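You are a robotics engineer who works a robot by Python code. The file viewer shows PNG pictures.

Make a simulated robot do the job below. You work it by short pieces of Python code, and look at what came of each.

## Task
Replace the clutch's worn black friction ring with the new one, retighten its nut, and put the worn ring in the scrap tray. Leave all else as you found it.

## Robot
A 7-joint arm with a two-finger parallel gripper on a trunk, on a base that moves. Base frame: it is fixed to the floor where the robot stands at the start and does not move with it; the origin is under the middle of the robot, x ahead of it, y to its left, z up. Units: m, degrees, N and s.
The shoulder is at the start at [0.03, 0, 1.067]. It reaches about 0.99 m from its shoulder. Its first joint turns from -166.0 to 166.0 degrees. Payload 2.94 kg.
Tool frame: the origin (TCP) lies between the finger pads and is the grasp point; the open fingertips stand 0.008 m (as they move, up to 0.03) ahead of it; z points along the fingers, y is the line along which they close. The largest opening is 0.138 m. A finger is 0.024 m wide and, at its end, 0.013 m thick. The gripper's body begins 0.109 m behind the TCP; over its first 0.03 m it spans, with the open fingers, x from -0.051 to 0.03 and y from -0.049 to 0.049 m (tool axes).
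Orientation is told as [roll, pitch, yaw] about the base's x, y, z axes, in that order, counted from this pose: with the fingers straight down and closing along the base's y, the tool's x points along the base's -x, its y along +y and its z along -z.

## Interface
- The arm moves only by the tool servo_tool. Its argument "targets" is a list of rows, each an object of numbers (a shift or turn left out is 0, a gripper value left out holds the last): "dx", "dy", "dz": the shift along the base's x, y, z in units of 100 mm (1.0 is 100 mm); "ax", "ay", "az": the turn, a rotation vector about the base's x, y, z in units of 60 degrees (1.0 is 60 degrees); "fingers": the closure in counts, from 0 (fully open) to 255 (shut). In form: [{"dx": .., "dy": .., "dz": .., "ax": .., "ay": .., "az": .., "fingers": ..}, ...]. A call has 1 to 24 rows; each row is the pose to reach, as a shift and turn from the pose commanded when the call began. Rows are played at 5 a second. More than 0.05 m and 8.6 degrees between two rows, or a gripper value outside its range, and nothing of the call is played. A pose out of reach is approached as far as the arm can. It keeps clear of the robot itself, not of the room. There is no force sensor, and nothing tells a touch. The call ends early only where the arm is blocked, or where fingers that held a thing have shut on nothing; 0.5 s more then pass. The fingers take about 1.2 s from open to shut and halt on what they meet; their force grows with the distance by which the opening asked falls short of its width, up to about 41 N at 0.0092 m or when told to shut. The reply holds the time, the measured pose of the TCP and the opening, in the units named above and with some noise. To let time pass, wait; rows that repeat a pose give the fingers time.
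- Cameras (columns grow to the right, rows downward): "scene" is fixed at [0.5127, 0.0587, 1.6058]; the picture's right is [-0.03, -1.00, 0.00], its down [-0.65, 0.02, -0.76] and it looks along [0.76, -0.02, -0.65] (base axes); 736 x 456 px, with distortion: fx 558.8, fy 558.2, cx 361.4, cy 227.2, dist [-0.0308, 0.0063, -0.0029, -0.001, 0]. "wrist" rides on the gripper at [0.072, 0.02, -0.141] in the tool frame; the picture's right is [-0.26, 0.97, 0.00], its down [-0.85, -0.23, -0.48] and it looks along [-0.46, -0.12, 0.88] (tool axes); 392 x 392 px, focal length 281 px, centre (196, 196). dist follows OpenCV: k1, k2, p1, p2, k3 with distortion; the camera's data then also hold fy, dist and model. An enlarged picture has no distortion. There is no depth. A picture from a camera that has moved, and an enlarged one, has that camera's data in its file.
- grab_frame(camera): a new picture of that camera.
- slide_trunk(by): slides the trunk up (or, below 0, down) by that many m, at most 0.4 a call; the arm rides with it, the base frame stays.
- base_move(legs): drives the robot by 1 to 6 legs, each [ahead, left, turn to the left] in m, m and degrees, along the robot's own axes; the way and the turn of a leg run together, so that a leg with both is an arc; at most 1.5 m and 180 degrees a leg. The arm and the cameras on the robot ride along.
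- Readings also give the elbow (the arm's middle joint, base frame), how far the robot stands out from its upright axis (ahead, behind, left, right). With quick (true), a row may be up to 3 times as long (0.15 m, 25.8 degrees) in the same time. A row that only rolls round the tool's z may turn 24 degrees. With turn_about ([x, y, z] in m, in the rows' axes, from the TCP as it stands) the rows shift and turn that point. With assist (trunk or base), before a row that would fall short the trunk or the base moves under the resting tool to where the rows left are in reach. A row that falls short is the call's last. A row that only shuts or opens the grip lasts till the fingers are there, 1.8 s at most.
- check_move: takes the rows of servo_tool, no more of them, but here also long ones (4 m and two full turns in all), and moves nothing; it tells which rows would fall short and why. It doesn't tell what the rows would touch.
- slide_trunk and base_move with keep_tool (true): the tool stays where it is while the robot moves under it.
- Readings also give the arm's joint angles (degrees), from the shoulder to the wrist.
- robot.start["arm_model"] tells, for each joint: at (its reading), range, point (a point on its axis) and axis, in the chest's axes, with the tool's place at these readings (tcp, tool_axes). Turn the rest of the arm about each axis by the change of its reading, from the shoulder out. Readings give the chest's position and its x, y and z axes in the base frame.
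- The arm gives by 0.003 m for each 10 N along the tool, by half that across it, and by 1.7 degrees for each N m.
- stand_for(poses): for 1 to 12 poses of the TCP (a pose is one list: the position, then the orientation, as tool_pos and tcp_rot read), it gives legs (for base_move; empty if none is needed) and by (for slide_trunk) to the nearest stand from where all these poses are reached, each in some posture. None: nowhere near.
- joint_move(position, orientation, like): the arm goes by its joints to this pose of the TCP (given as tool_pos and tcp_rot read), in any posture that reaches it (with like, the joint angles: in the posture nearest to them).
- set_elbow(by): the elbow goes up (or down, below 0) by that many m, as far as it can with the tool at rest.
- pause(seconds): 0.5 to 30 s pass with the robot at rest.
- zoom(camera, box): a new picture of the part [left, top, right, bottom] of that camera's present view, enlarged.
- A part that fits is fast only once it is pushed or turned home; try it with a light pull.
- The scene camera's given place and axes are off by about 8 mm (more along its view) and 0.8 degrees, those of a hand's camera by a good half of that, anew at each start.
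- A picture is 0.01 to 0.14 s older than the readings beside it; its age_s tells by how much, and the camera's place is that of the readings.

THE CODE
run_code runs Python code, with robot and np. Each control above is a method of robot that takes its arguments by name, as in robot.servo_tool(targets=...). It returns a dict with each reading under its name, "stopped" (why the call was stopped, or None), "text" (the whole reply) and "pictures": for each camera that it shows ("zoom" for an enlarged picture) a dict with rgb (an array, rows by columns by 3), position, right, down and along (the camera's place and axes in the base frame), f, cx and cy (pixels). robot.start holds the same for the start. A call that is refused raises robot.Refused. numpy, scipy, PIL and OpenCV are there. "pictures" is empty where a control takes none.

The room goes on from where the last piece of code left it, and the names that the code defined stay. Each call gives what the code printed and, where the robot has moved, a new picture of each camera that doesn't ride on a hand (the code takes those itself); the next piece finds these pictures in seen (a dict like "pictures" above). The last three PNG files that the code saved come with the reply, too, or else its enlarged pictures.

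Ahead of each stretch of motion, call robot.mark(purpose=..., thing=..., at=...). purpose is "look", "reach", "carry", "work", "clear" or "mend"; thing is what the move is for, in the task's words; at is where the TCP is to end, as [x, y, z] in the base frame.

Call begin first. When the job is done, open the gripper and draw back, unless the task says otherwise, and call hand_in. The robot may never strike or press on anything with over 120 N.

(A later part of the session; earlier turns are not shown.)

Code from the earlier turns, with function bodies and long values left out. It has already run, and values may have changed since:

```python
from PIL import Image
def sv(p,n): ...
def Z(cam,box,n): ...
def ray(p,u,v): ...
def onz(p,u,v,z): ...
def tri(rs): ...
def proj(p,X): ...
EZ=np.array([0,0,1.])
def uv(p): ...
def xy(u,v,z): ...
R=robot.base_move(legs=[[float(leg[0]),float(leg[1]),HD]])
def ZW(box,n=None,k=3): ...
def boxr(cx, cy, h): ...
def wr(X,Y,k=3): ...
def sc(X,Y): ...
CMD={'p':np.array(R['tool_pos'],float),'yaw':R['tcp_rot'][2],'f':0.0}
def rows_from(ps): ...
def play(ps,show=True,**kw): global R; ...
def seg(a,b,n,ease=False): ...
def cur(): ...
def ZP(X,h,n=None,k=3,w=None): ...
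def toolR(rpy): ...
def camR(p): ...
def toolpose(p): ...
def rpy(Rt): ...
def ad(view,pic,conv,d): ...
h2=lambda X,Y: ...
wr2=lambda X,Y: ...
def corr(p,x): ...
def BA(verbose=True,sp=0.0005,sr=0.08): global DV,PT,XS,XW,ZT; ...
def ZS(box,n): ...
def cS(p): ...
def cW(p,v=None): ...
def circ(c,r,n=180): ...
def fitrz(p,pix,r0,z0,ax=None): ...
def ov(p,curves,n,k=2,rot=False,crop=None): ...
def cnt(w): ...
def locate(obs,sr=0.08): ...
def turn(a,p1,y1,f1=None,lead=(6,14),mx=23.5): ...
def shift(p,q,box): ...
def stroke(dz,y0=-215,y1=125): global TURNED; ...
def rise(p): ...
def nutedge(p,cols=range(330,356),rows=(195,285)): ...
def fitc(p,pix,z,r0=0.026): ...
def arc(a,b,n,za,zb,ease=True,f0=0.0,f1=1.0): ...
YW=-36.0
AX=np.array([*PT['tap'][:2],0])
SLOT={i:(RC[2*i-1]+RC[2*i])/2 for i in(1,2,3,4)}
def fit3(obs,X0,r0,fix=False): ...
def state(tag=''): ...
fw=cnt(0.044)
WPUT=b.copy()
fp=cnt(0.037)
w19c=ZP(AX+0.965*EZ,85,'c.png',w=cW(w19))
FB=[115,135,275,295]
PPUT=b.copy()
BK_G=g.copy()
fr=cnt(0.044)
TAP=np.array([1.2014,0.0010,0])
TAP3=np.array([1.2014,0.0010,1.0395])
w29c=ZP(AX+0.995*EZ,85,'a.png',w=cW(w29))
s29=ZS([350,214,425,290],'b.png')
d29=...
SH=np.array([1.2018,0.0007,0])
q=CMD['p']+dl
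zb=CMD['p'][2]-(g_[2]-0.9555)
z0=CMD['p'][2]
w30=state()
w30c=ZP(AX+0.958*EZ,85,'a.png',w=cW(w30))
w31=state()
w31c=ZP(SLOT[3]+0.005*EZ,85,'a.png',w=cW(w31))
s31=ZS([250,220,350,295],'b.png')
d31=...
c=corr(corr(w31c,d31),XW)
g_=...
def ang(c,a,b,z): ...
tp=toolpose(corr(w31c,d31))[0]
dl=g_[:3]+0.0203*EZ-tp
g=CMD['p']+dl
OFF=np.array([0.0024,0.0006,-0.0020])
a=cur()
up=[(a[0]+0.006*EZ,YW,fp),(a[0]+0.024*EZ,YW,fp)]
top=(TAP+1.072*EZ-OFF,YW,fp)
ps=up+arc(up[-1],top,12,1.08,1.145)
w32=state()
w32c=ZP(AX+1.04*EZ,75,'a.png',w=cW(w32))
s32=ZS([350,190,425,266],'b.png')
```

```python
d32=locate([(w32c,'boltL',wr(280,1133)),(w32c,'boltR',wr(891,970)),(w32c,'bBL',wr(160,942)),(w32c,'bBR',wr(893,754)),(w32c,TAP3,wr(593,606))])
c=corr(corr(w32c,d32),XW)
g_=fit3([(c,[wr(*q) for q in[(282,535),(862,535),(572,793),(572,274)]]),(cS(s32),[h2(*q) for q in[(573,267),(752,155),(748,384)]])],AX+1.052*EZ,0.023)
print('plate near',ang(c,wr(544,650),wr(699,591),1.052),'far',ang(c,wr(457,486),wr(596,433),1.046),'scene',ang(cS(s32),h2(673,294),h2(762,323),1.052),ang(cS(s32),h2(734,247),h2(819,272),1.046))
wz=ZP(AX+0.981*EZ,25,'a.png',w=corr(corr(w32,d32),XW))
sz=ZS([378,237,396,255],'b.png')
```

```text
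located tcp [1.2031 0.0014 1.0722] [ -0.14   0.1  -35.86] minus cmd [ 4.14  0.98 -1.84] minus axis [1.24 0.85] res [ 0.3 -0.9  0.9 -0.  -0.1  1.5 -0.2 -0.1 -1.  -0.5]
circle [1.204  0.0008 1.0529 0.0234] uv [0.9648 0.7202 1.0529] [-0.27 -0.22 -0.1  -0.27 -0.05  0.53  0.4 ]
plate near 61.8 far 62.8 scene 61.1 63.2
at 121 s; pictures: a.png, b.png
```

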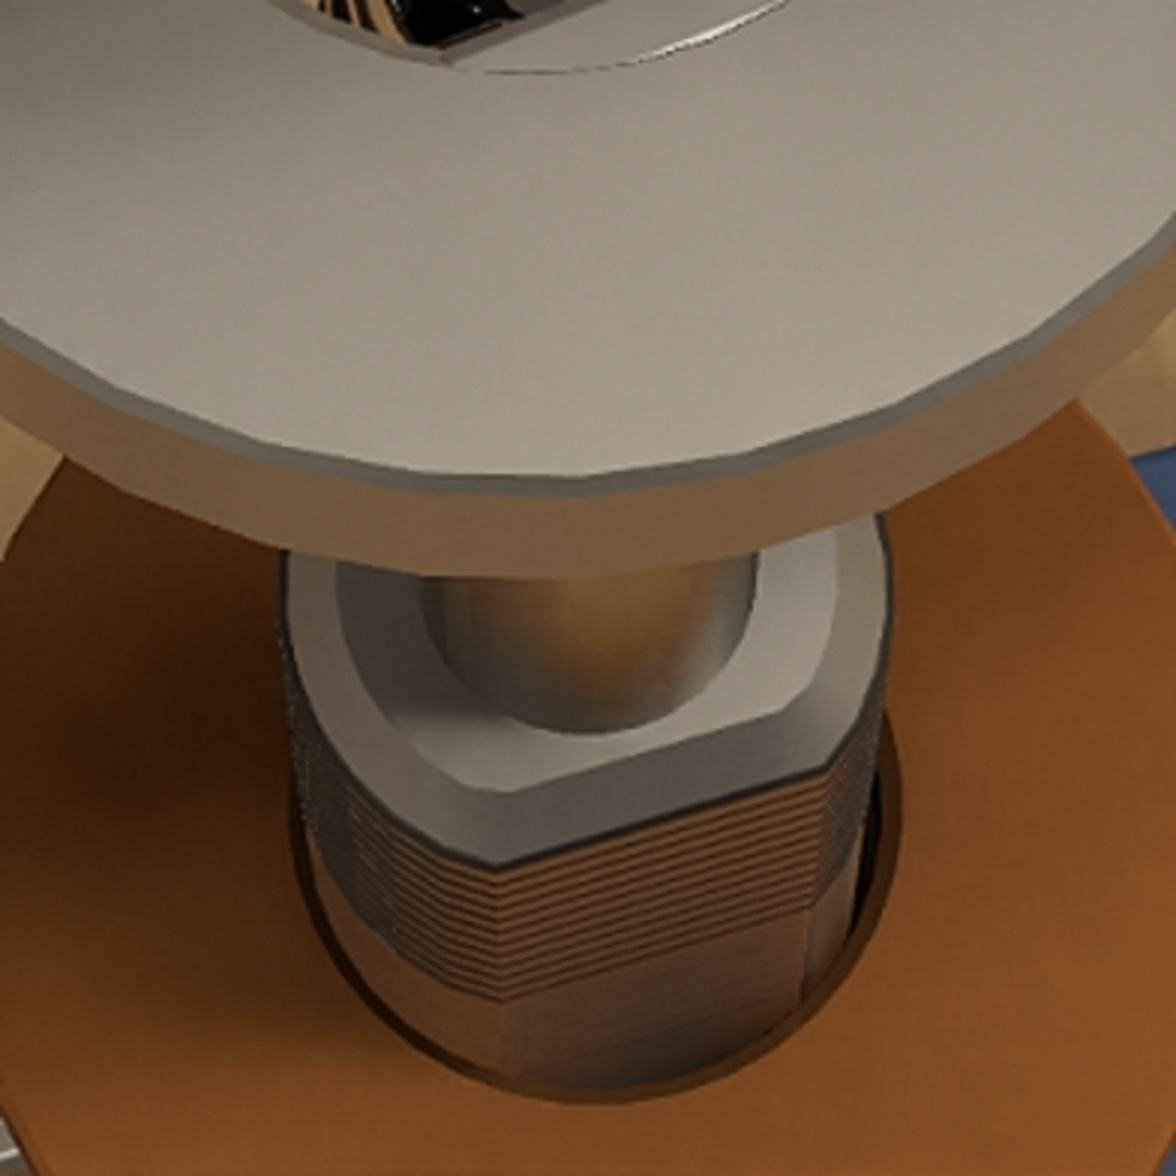

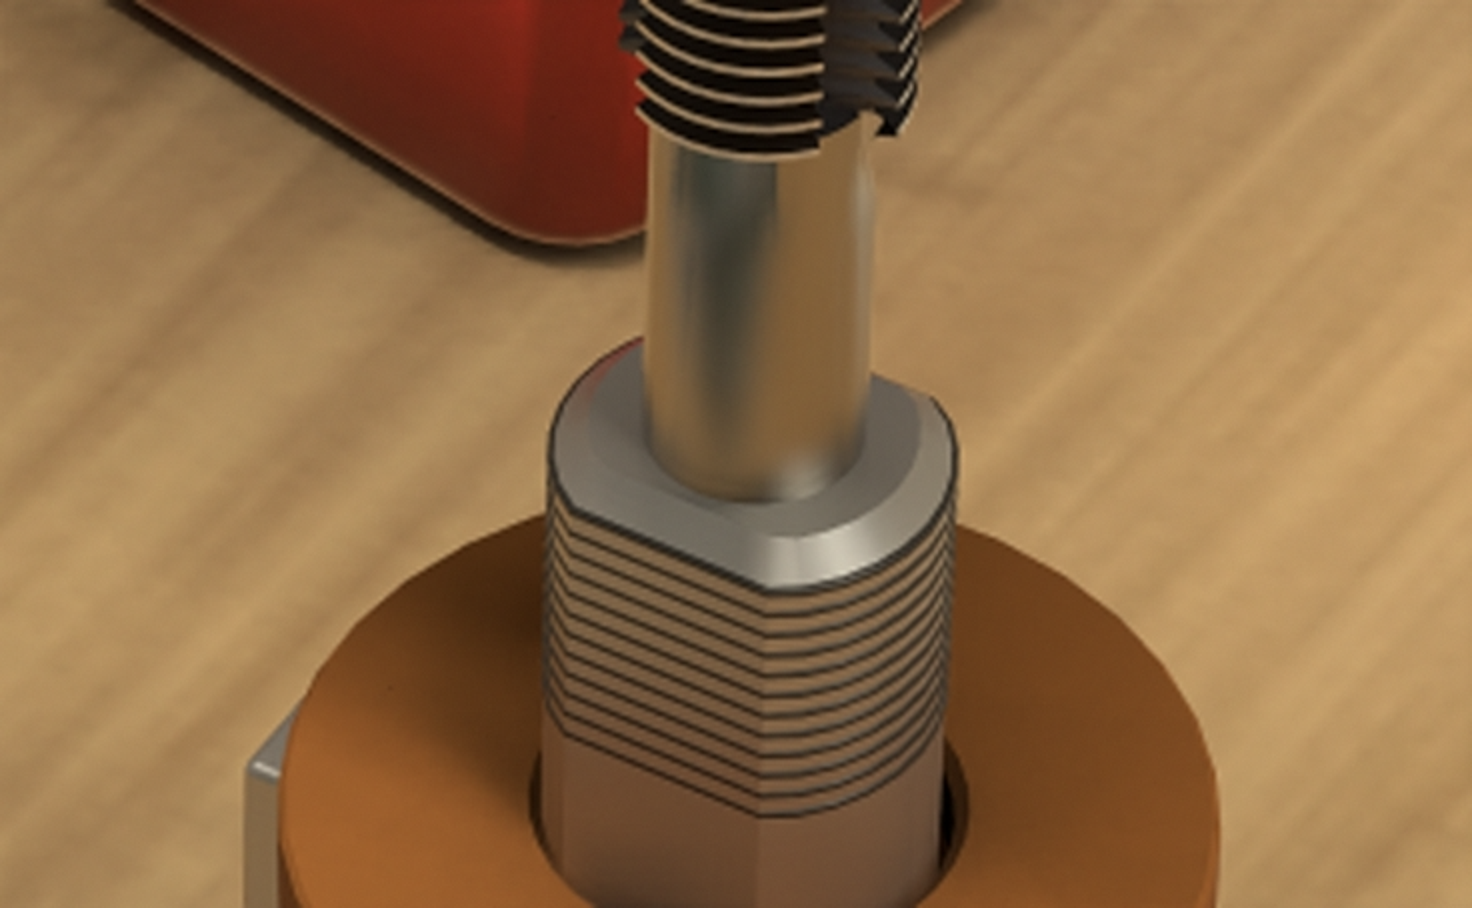

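```python
cz=corr(corr(wz,d32),XW)
A=[ang(cz,wr(500,868),wr(826,768),0.981),ang(cz,wr(503,1002),wr(810,905),0.966),ang(cS(sz),h2(573,510),h2(764,589),0.981),ang(cS(sz),h2(564,735),h2(757,815),0.966)];print(A)
dy=np.mean(A)-62.2;print(dy);assert abs(dy)<8
dl=(np.array([1.2016,0.0009,0])-g_[:3])*[1,1,0];print(dl*1000);assert np.linalg.norm(dl)<0.004
q=CMD['p']+dl;zb=CMD['p'][2]-(g_[2]-0.9935);YP=YW+dy
play([(np.array([*q[:2],z]),YP,fp) for z in(1.072,1.068,1.061,1.052,1.041,1.030,1.021,zb+0.002,zb)])
w33=state();w33c=ZP(AX+0.995*EZ,85,'a.png',w=cW(w33));s33=ZS([350,214,425,290],'b.png');w33f=ZW(FB)
```

```text
[np.float64(56.6), np.float64(57.0), np.float64(56.9), np.float64(57.2)]
-5.275000000000006
[-2.3706  0.094  -0.    ]
t 123.0 stopped None pos [1.1968, -0.0, 1.0143] err mm [ 0.2 -0.5 -0.3] rot [0.0, -0.3, -41.1] cmdyaw -41.3 w 0.0463 j [12.3, 14.5, 4.8, 101.2, -1.3, 64.1, -5.3]
 tcp [1.1977 0.0024 1.015 ] rpy [  0.08  -0.28 -41.21] minus cmd [1.1 1.9 0.4]
at 123 s; pictures: scene, a.png, b.png
```

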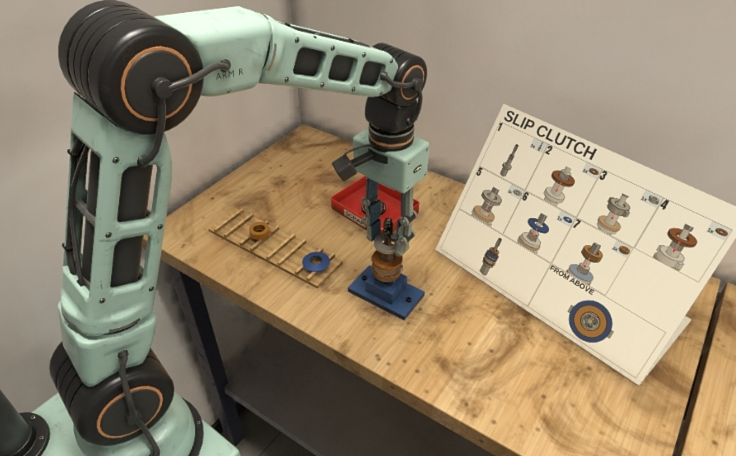

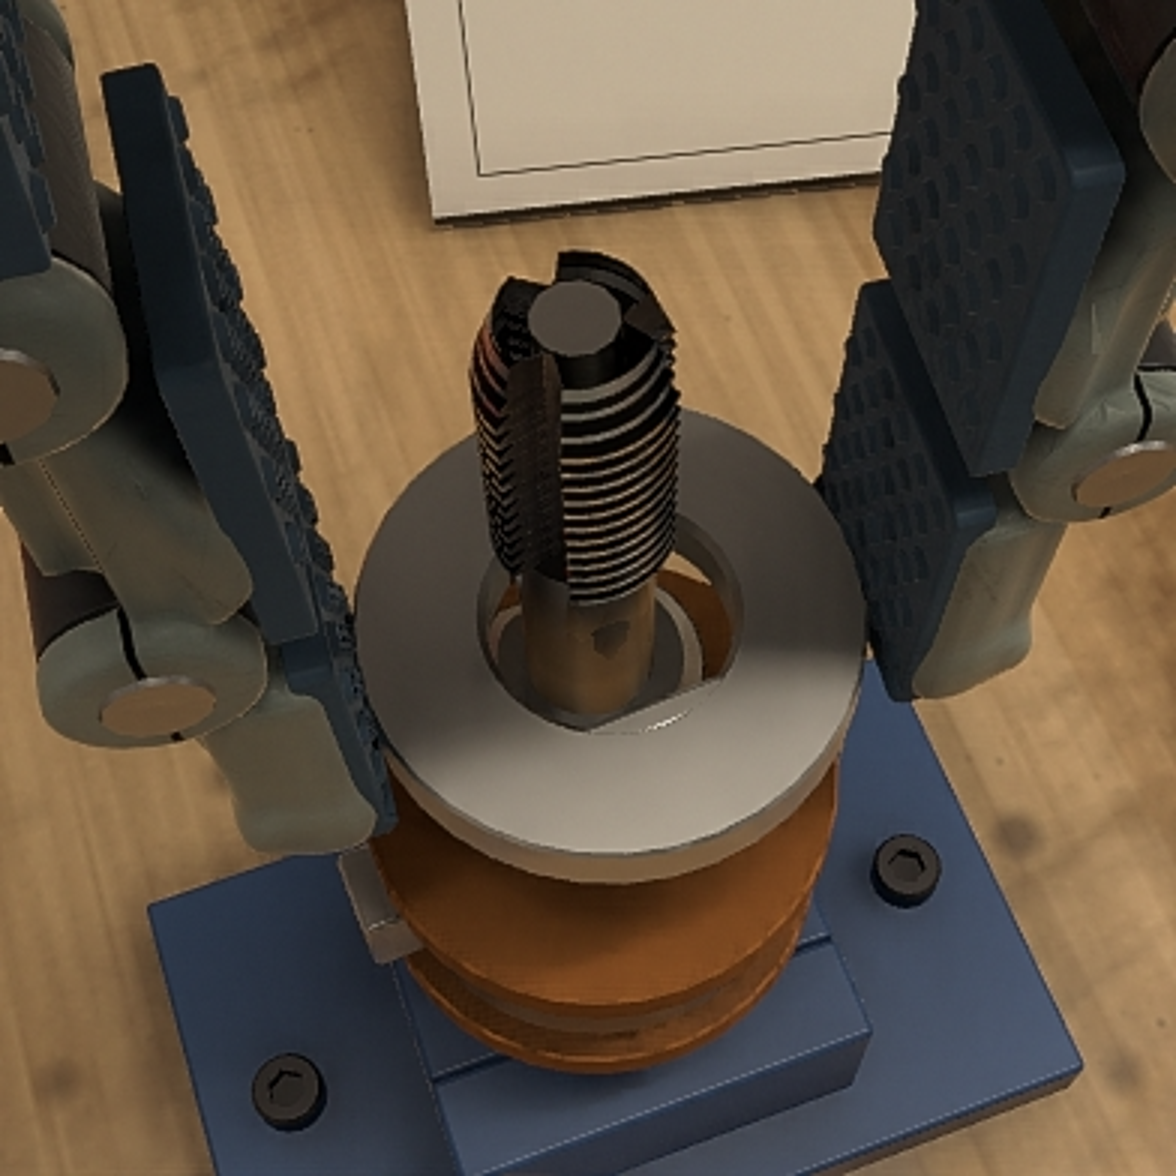

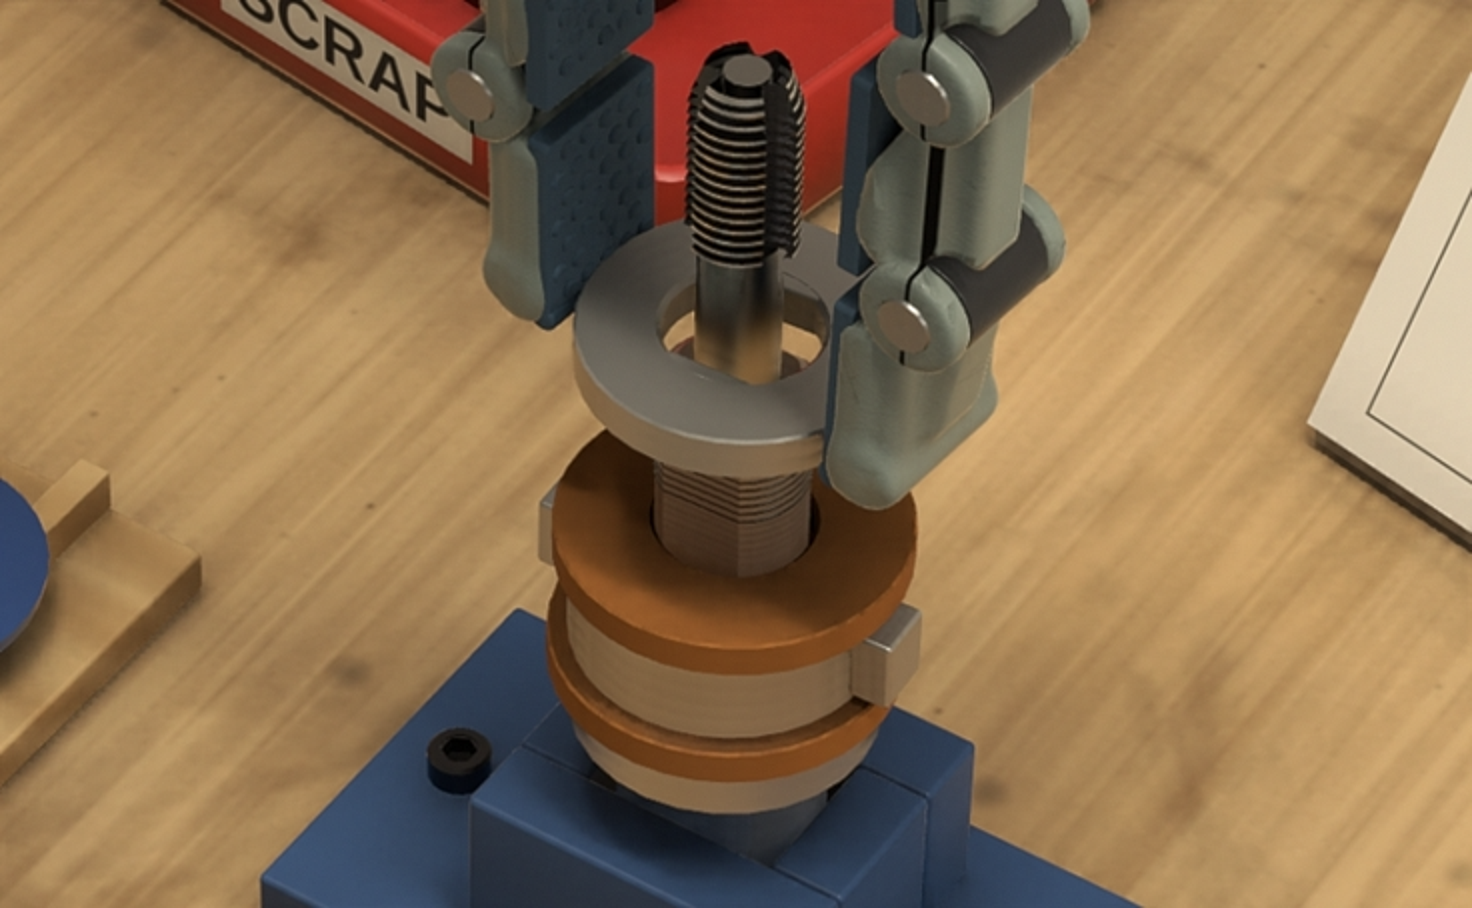

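```python
d33=locate([(w33c,'boltL',wr(287,1087)),(w33c,'boltR',wr(908,866)),(w33c,'bBL',wr(146,908)),(w33c,'bFR',wr(1084,1064)),(w33c,TAP3,wr(575,318))])
g_=fit3([(corr(corr(w33c,d33),XW),[wr(*q) for q in[(354,618),(866,618),(610,856),(440,458),(780,456)]]),(cS(s33),[h2(*q) for q in[(574,325),(742,444),(630,241),(830,235)]])],AX+0.993*EZ,0.023)
dl=(SH-g_[:3])*[1,1,0];print(dl*1000);assert np.linalg.norm(dl)<0.004
q=CMD['p']+dl;z0=CMD['p'][2]
play([(q-0.001*EZ,YP,fp),(q-0.003*EZ,YP,fp)])
w34=state();w34c=ZP(AX+0.992*EZ,85,'a.png',w=cW(w34));s34=ZS([350,214,425,290],'b.png')
```

```text
located tcp [1.1987 0.0009 1.0141] [  0.13  -0.28 -41.2 ] minus cmd [ 2.11  0.38 -0.57] minus axis [-3.16  0.35] res [-0.2 -2.3  1.2  1.1 -1.4  1.3  0.8 -0.7 -0.5  0.8]
circle [1.1997 0.0003 0.9944 0.0233] uv [0.9617 0.7172 0.9944] [-0.05 -0.02 -0.13  0.03  0.06 -0.03  0.09  0.2  -0.15]
[ 2.1211  0.399  -0.    ]
t 123.9 stopped None pos [1.1991, 0.0015, 1.0109] err mm [ 0.3  0.6 -0.7] rot [0.0, -0.2, -41.0] cmdyaw -41.3 w 0.0463 j [12.1, 14.8, 4.8, 101.4, -1.3, 63.6, -5.0]
 tcp [1.2009 0.0023 1.0096] rpy [  0.03  -0.17 -41.05] minus cmd [ 2.1  1.4 -2. ]
at 124 s; pictures: scene, a.png, b.png
```

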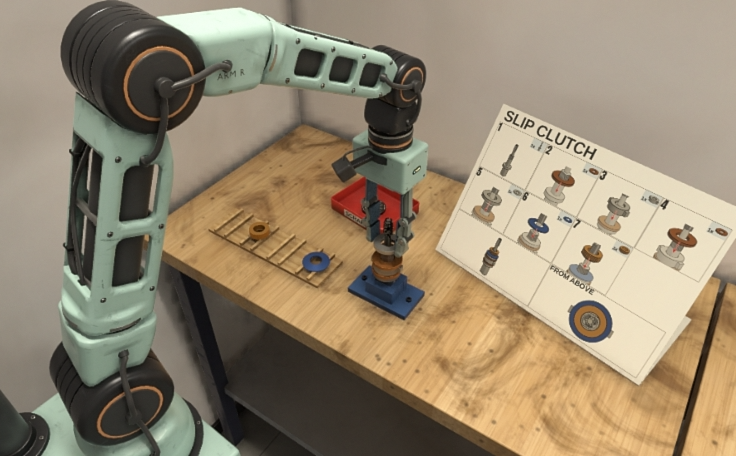

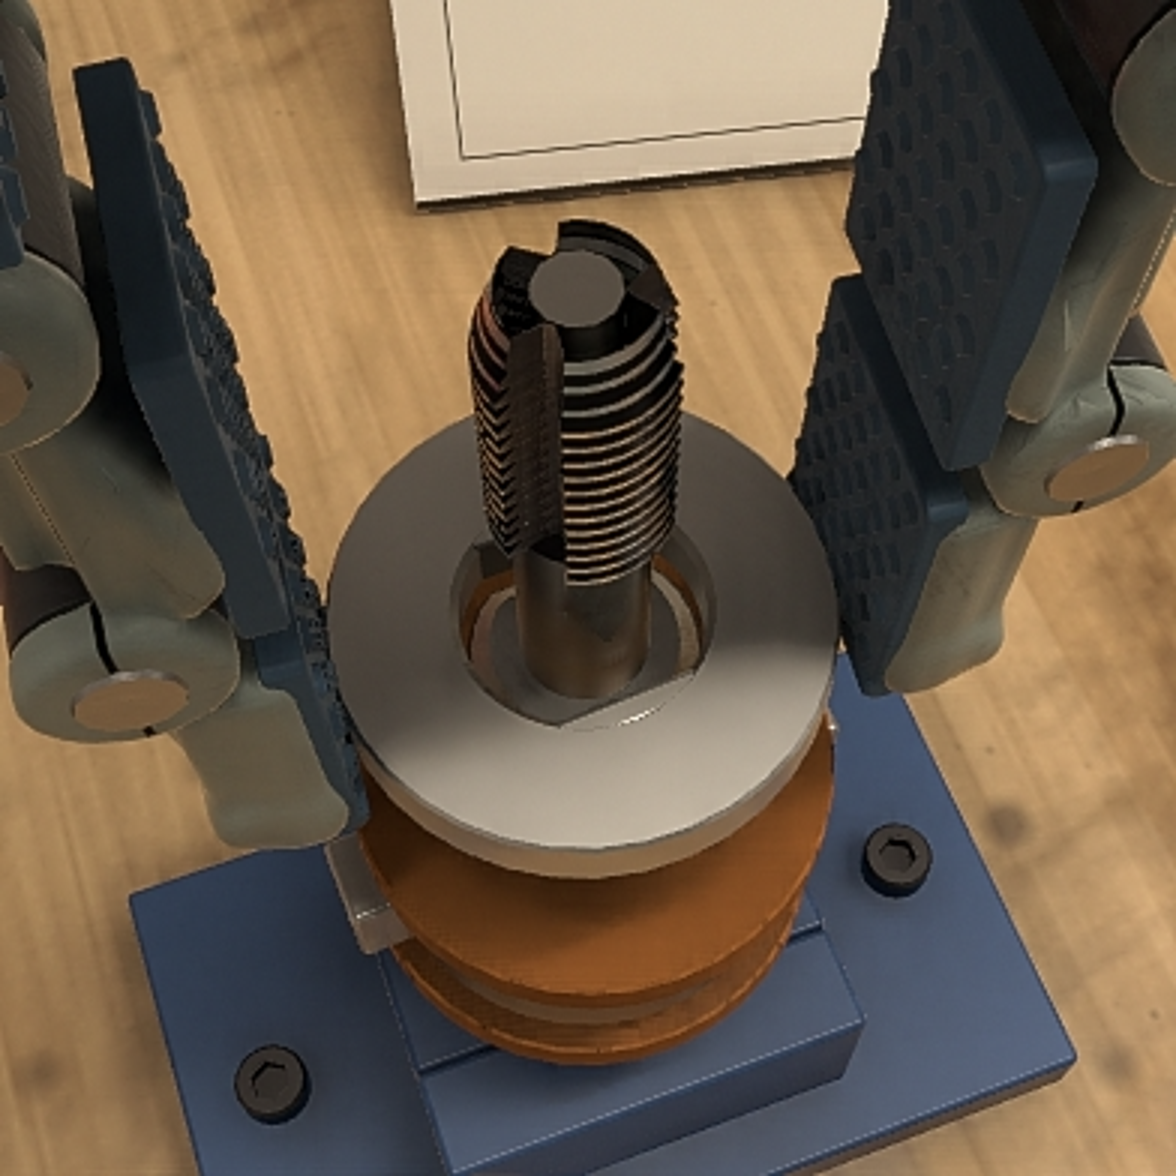

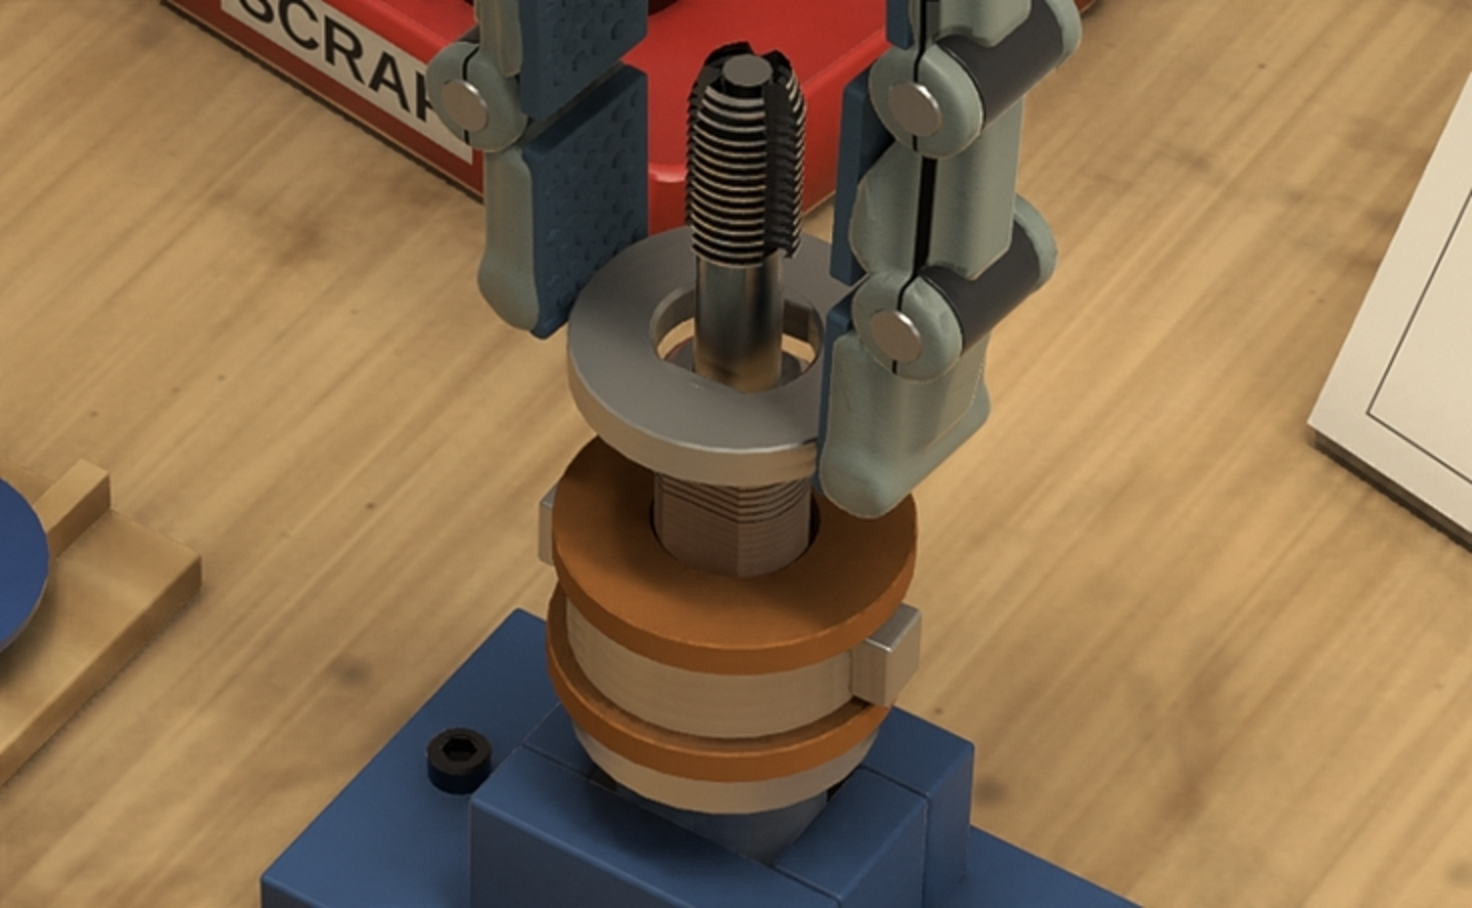

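```python
d34=locate([(w34c,'boltL',wr(271,1079)),(w34c,'boltR',wr(899,856)),(w34c,'bBL',wr(128,897)),(w34c,'bFR',wr(1077,1056)),(w34c,TAP3,wr(577,288))])
g_=fit3([(corr(corr(w34c,d34),XW),[wr(*q) for q in[(327,613),(839,613),(583,851),(413,453),(753,451)]]),(cS(s34),[h2(*q) for q in[(567,335),(735,454),(623,251),(823,245)]])],AX+0.99*EZ,0.023)
dl=(SH-g_[:3])*[1,1,0];print(dl*1000);assert np.linalg.norm(dl)<0.0012
w34f=ZW(FB)
q=CMD['p']+dl;z0=CMD['p'][2];zb=z0-(g_[2]-0.9622)
play([(q-z*EZ,YP,fp) for z in(0.0015,0.0035,0.006,0.009)])
w35=state();w35f=ZW(FB);s35=ZS([350,214,425,290],'b.png')
Image.fromarray(np.hstack([w34f['rgb'],w35f['rgb']])).rotate(180).resize((1568,784),Image.BICUBIC).save('a.png')
sh=shift(w34f,w35f,(150,30,260,75));print(sh)
ok=np.abs(sh[0]).max()<1.6 and toolpose(w35)[0][2]-CMD['p'][2]<0.0015
if ok:
    play([(np.array([*q[:2],z]),YP,fp) for z in(z0-0.013,z0-0.018,z0-0.023,zb+0.002,zb)])
    w36=state();w36c=ZP(AX+0.965*EZ,85,'a.png',w=cW(w36));s36=ZS([350,214,425,290],'b.png')
```

```text
located tcp [1.201  0.0015 1.0103] [  0.13  -0.21 -41.1 ] minus cmd [ 2.22  0.63 -1.3 ] minus axis [-0.94  0.99] res [ 0.3 -1.6  1.1  1.3 -0.7  1.4  0.1 -1.3 -0.9  0.3]
circle [1.2018 0.001  0.9906 0.0233] uv [0.963  0.719  0.9906] [-0.1  -0.04 -0.24  0.02  0.08  0.06  0.15  0.24 -0.16]
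[-0.0052 -0.3131 -0.    ]
t 125.2 stopped None pos [1.1984, -0.0002, 1.0023] err mm [-0.3 -0.8 -0.3] rot [0.0, -0.3, -41.1] cmdyaw -41.3 w 0.0463 j [12.2, 15.3, 4.8, 102.2, -1.4, 62.3, -5.0]
 tcp [1.2005 0.0017 1.002 ] rpy [  0.08  -0.19 -41.09] minus cmd [ 1.7  1.2 -0.6]
(array([0., 0.]), 1.0)
t 126.5 stopped None pos [1.2003, 0.0021, 0.9813] err mm [ 1.6  1.5 -1.9] rot [0.0, -0.4, -41.0] cmdyaw -41.3 w 0.0463 j [12.0, 16.5, 4.7, 103.9, -1.5, 59.3, -4.8]
 tcp [1.2006 0.0028 0.9835] rpy [  0.07  -0.14 -41.06] minus cmd [1.9 2.3 0.3]
at 126 s; pictures: scene, a.png, b.png
```

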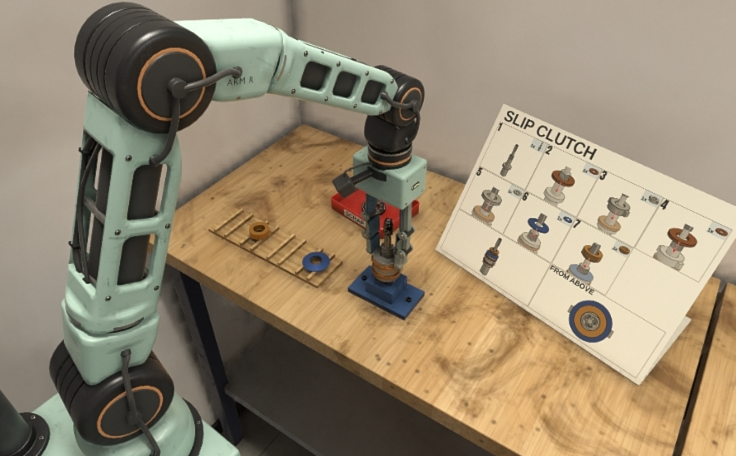

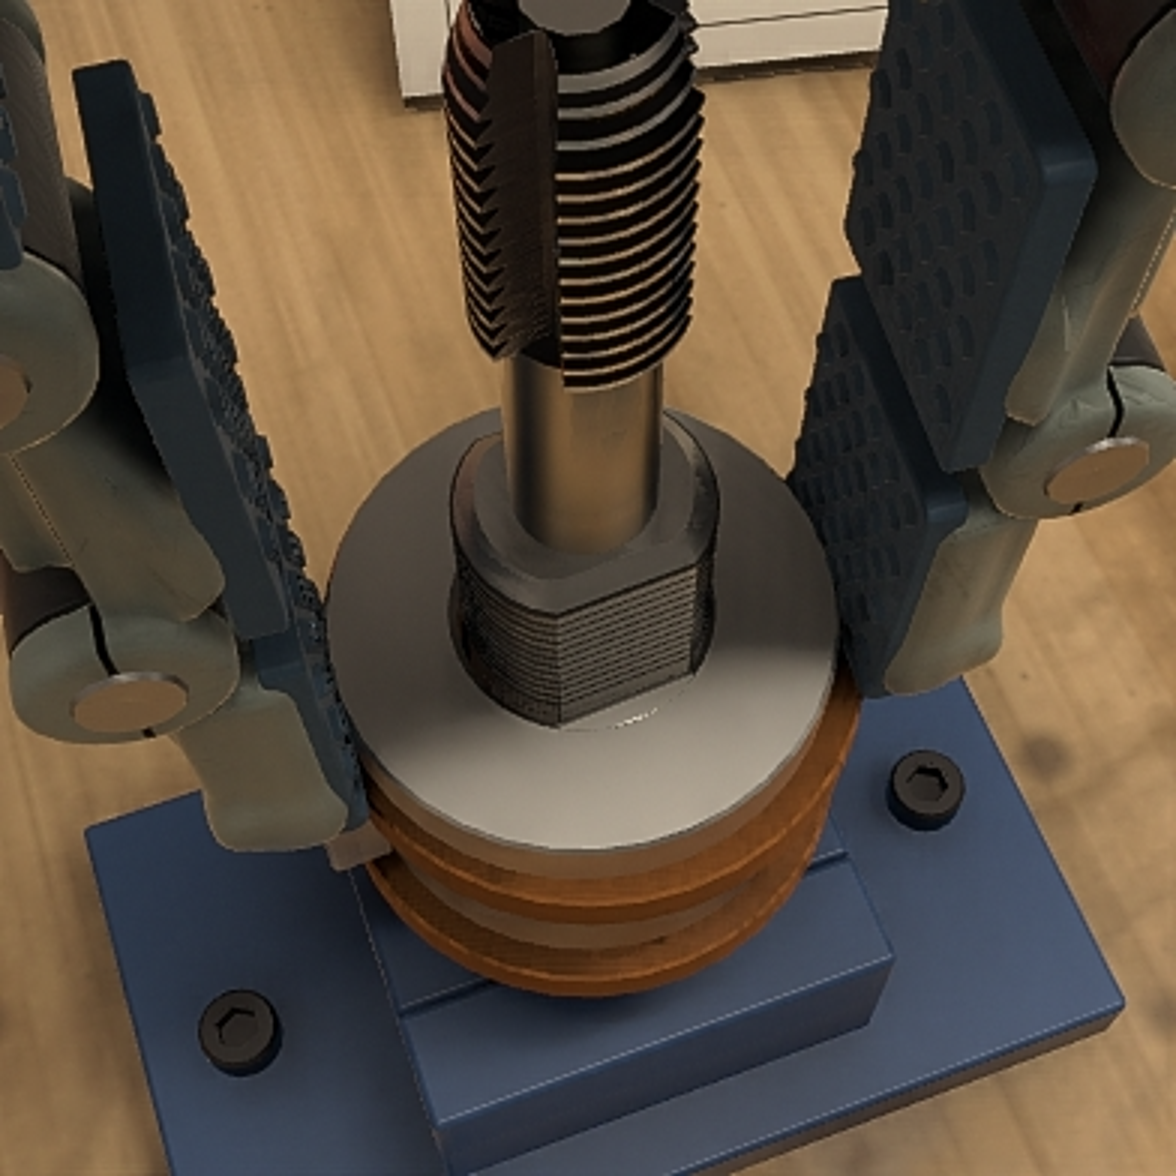

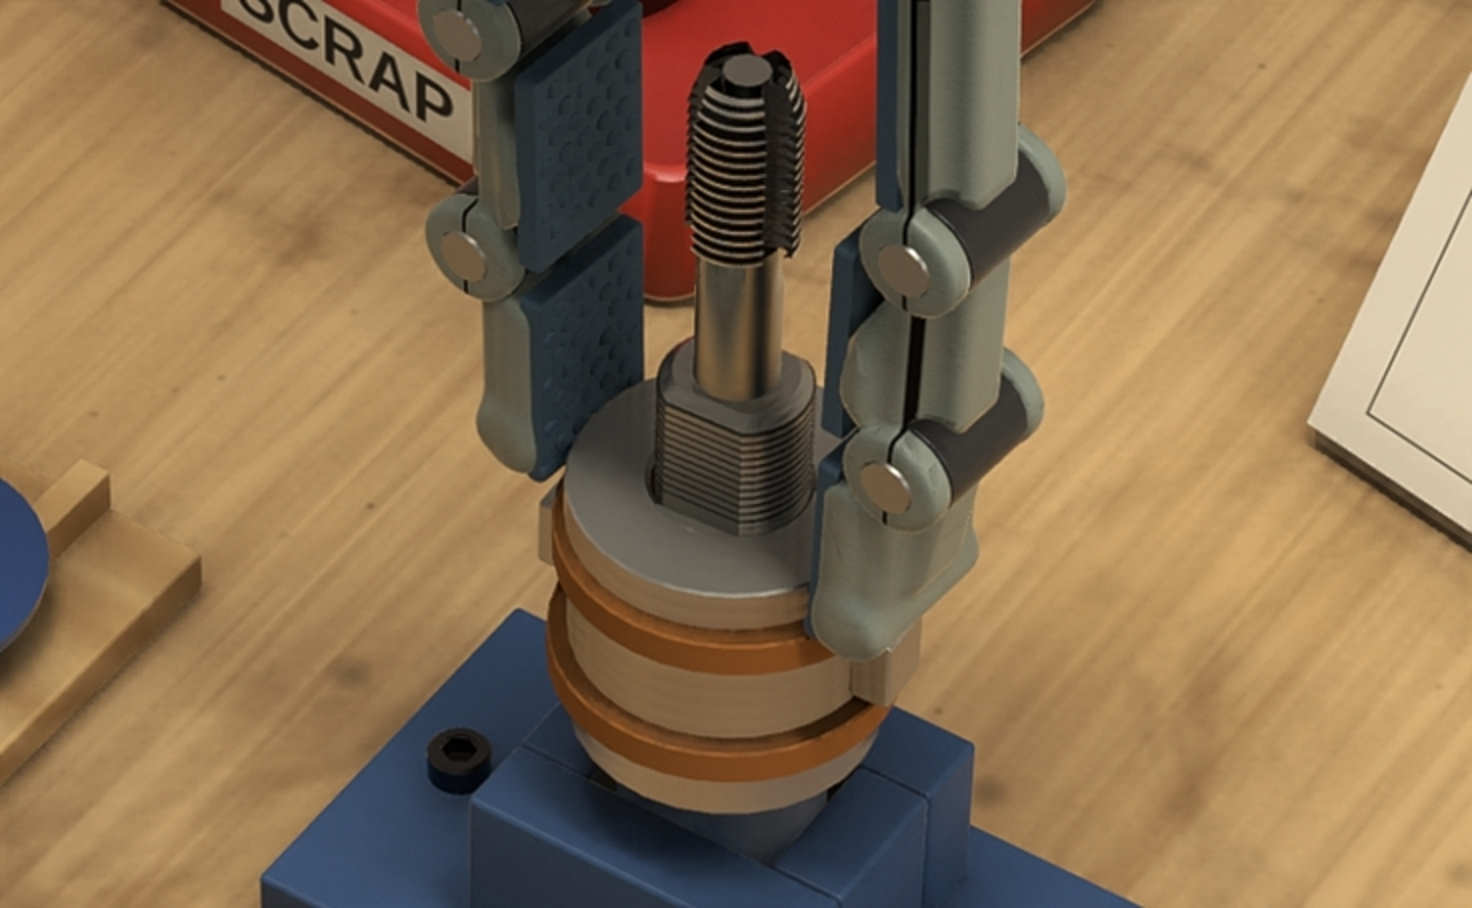

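```python
a=cur()
robot.mark(purpose='clear',thing='pressure plate',at=[float(AX[0]),float(AX[1]),1.072])
play([(a[0],YP,cnt(0.062))])
robot.mark(purpose='reach',thing='blue spring washer',at=[float(x) for x in SLOT[4]+0.021*EZ])
a=cur();up=[(np.array([*a[0][:2],z]),YP,a[2]) for z in(0.993,1.017,1.046,1.072)]
g=WPUT+0.002*EZ;top=(np.array([*g[:2],0.93]),YW,cnt(0.062))
ps=up+arc(up[-1],top,9,1.125,1.08)+seg(top,(g,YW,top[2]),3,True)
print([np.round(uv(p[0]),3) for p in ps[3:11]])
play(ps)
w37=state();w37c=ZP(SLOT[4]+0.005*EZ,85,'a.png',w=cW(w37))
s37=ZS([250,220,350,295],'b.png');s37c=ZS([350,214,425,290],'c.png')
```

```text
t 127.0 stopped None pos [1.2004, 0.0022, 0.9813] err mm [ 1.7  1.6 -1.9] rot [0.0, -0.4, -41.0] cmdyaw -41.3 w 0.0625 j [12.0, 16.6, 4.7, 103.9, -1.5, 59.3, -4.8]
[array([0.961, 0.717, 1.072]), array([0.96 , 0.722, 1.086]), array([0.958, 0.742, 1.093]), array([0.954, 0.772, 1.086]), array([0.95 , 0.804, 1.065]), array([0.946, 0.832, 1.033]), array([0.944, 0.849, 0.997]), array([0.943, 0.857, 0.967])]
t 130.6 stopped None pos [1.271, 0.1288, 0.901] err mm [ 1.4  2.8 -1.1] rot [0.0, 0.3, -35.9] cmdyaw -36.0 w 0.0625 j [-1.5, 21.0, 10.7, 113.3, -5.3, 46.4, 11.9]
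 tcp [1.2708 0.1282 0.901 ] rpy [ -0.04   0.38 -35.92] minus cmd [ 1.2  2.2 -1.1]
at 131 s; pictures: scene, a.png, b.png, c.png
```

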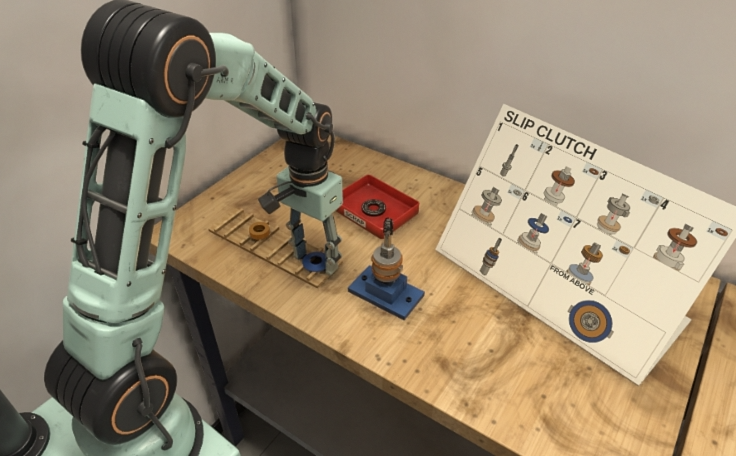

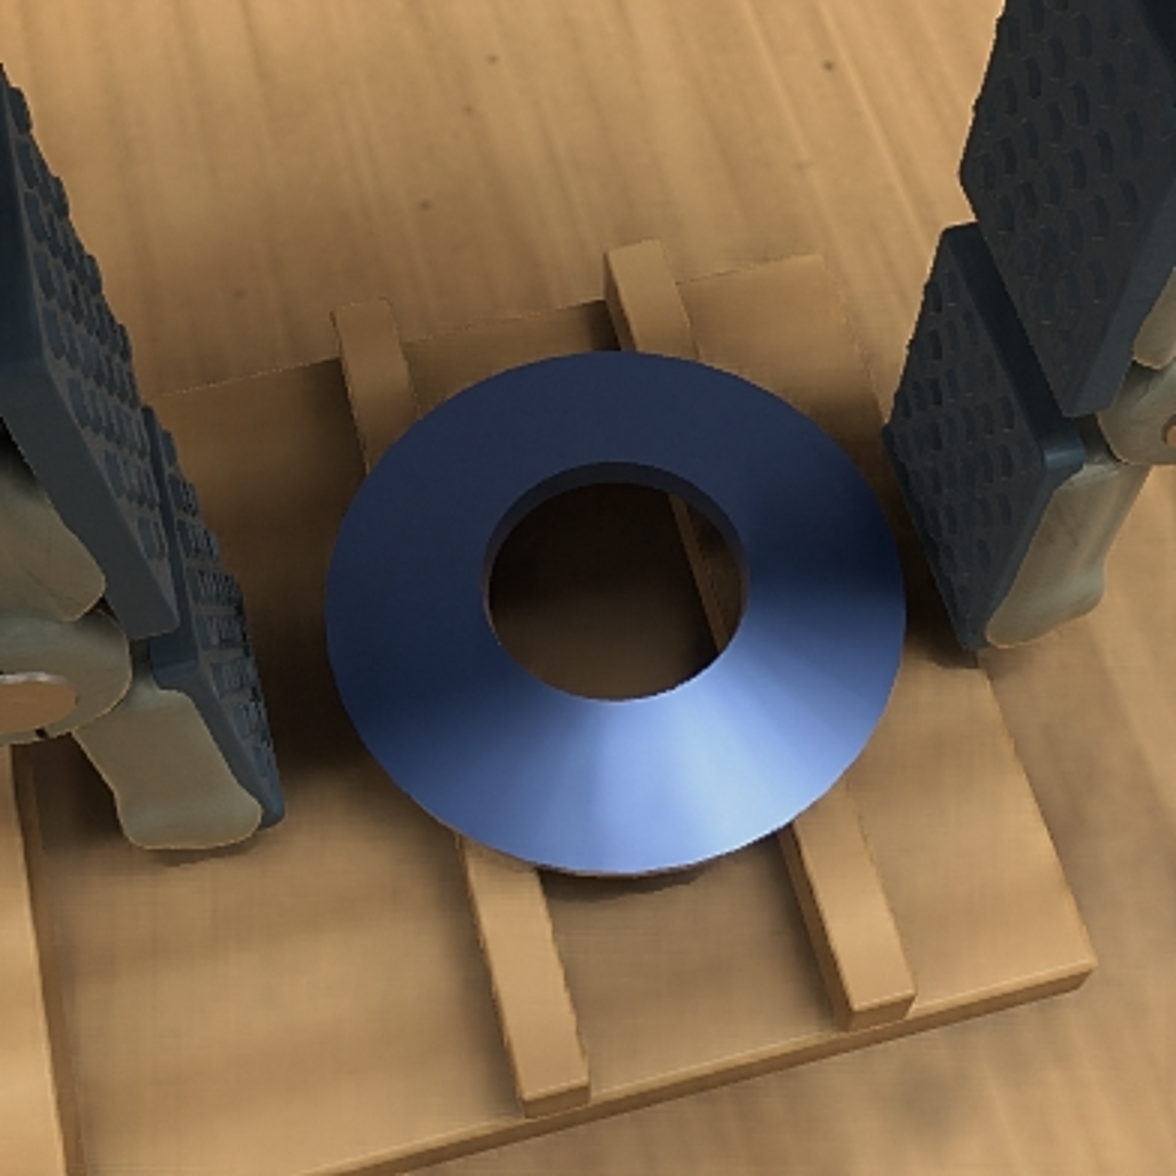

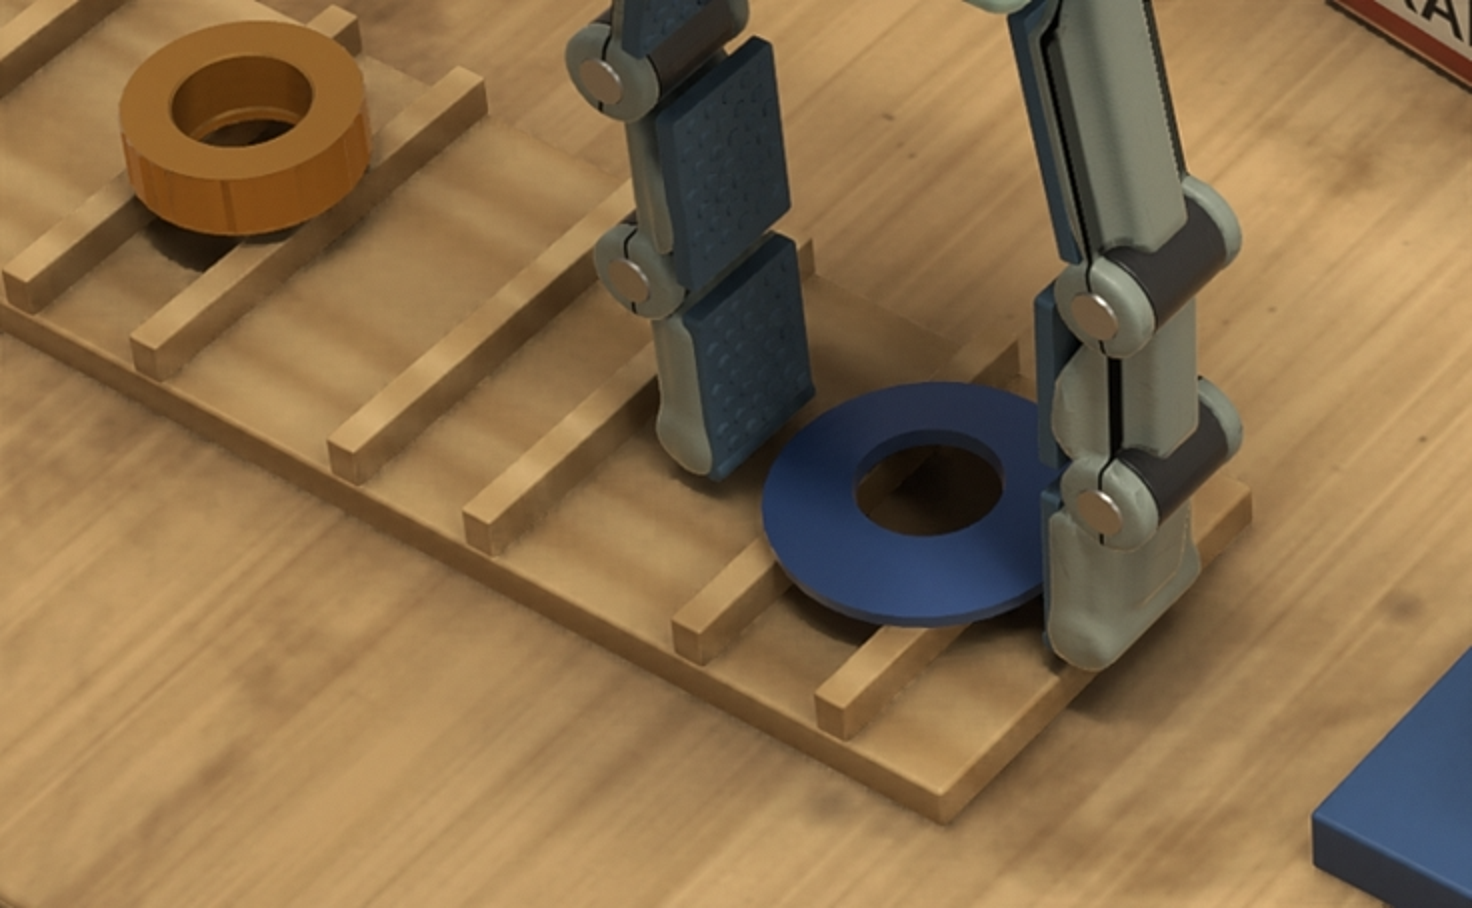

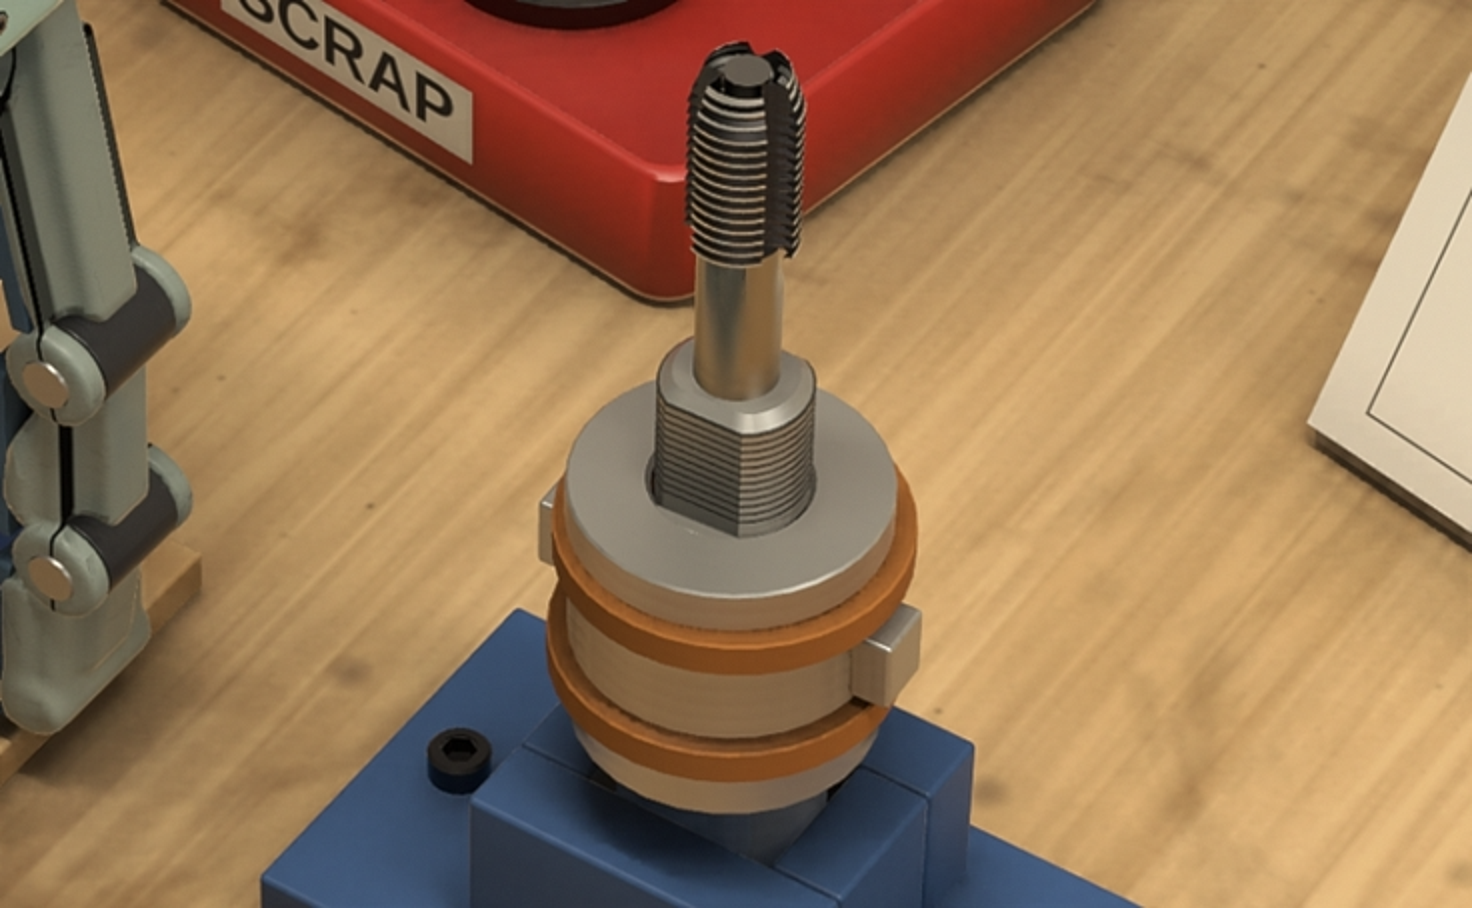

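```python
d37=locate([(w37c,'r7FL',wr(523,1102)),(w37c,'r7FR',wr(589,1085)),(w37c,'r8FL',wr(854,1011)),(w37c,'r8FR',wr(916,995)),(w37c,'r8BL',wr(607,250)),(w37c,'r8BR',wr(660,239)),(w37c,'rFR',wr(1097,961))])
g_=fit3([(corr(corr(w37c,d37),XW),[wr(*q) for q in[(325,615),(907,612),(616,873),(616,351)]]),(cS(s37),[h2(*q) for q in[(762,508),(925,619),(940,381)]])],SLOT[4]+0.002*EZ,0.026)
tp=toolpose(corr(w37c,d37))[0];dl=g_[:3]+0.0190*EZ-tp;print(dl*1000);assert np.linalg.norm(dl)<0.005
g=CMD['p']+dl
play([(g,YW,cnt(0.060)),(g,YW,fw)])
assert 0.048<R['grip_width']<0.054
robot.mark(purpose='carry',thing='blue spring washer',at=[float(AX[0]),float(AX[1]),0.984])
OFF=np.array([0.0022,0.0010,-0.0016])
a=cur();up=[(a[0]+0.006*EZ,YW,fw),(a[0]+0.024*EZ,YW,fw)]
top=(TAP+1.070*EZ-OFF,YW,fw)
ps=up+arc(up[-1],top,11,1.10,1.14)
print([np.round(uv(p[0]),3) for p in ps[5:]])
play(ps)
w38=state();w38c=ZP(AX+1.04*EZ,75,'a.png',w=cW(w38));w38f=ZW(FB)
s38=ZS([350,190,425,266],'b.png')
```

```text
located tcp [1.272  0.1282 0.901 ] [ -0.01   0.36 -35.97] minus cmd [ 2.44  2.22 -1.09] minus axis [ 70.1  127.66] res [-0.4  0.5 -0.5  0.5  0.6  1.3  1.4 -0.8 -0.8  1.8  0.9 -1.4 -1.  -1.7]
circle [1.2704 0.1275 0.8828 0.0261] uv [0.9424 0.8614 0.8828] [-0.04 -0.03  0.   -0.08 -0.05  0.07  0.13]
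[-1.6351 -0.6881  0.7539]
t 131.8 stopped None pos [1.2676, 0.126, 0.9017] err mm [-0.3  0.7 -1.2] rot [-0.1, 0.2, -35.9] cmdyaw -36.0 w 0.052 j [-1.2, 20.7, 10.7, 113.5, -5.2, 46.4, 11.5]
[array([0.944, 0.845, 1.01 ]), array([0.946, 0.831, 1.043]), array([0.949, 0.808, 1.073]), array([0.953, 0.78 , 1.094]), array([0.957, 0.751, 1.103]), array([0.96 , 0.729, 1.098]), array([0.961, 0.719, 1.085]), array([0.961, 0.717, 1.072])]
t 134.9 stopped None pos [1.1996, 0.0027, 1.0713] err mm [ 0.4  2.7 -0.3] rot [-0.1, 0.2, -35.9] cmdyaw -36.0 w 0.052 j [11.3, 12.4, 4.2, 94.4, -1.0, 73.5, -10.3]
 tcp [1.2008 0.0043 1.0706] rpy [ -0.04   0.23 -35.9 ] minus cmd [ 1.6  4.3 -1. ]
at 135 s; pictures: scene, a.png, b.png
```

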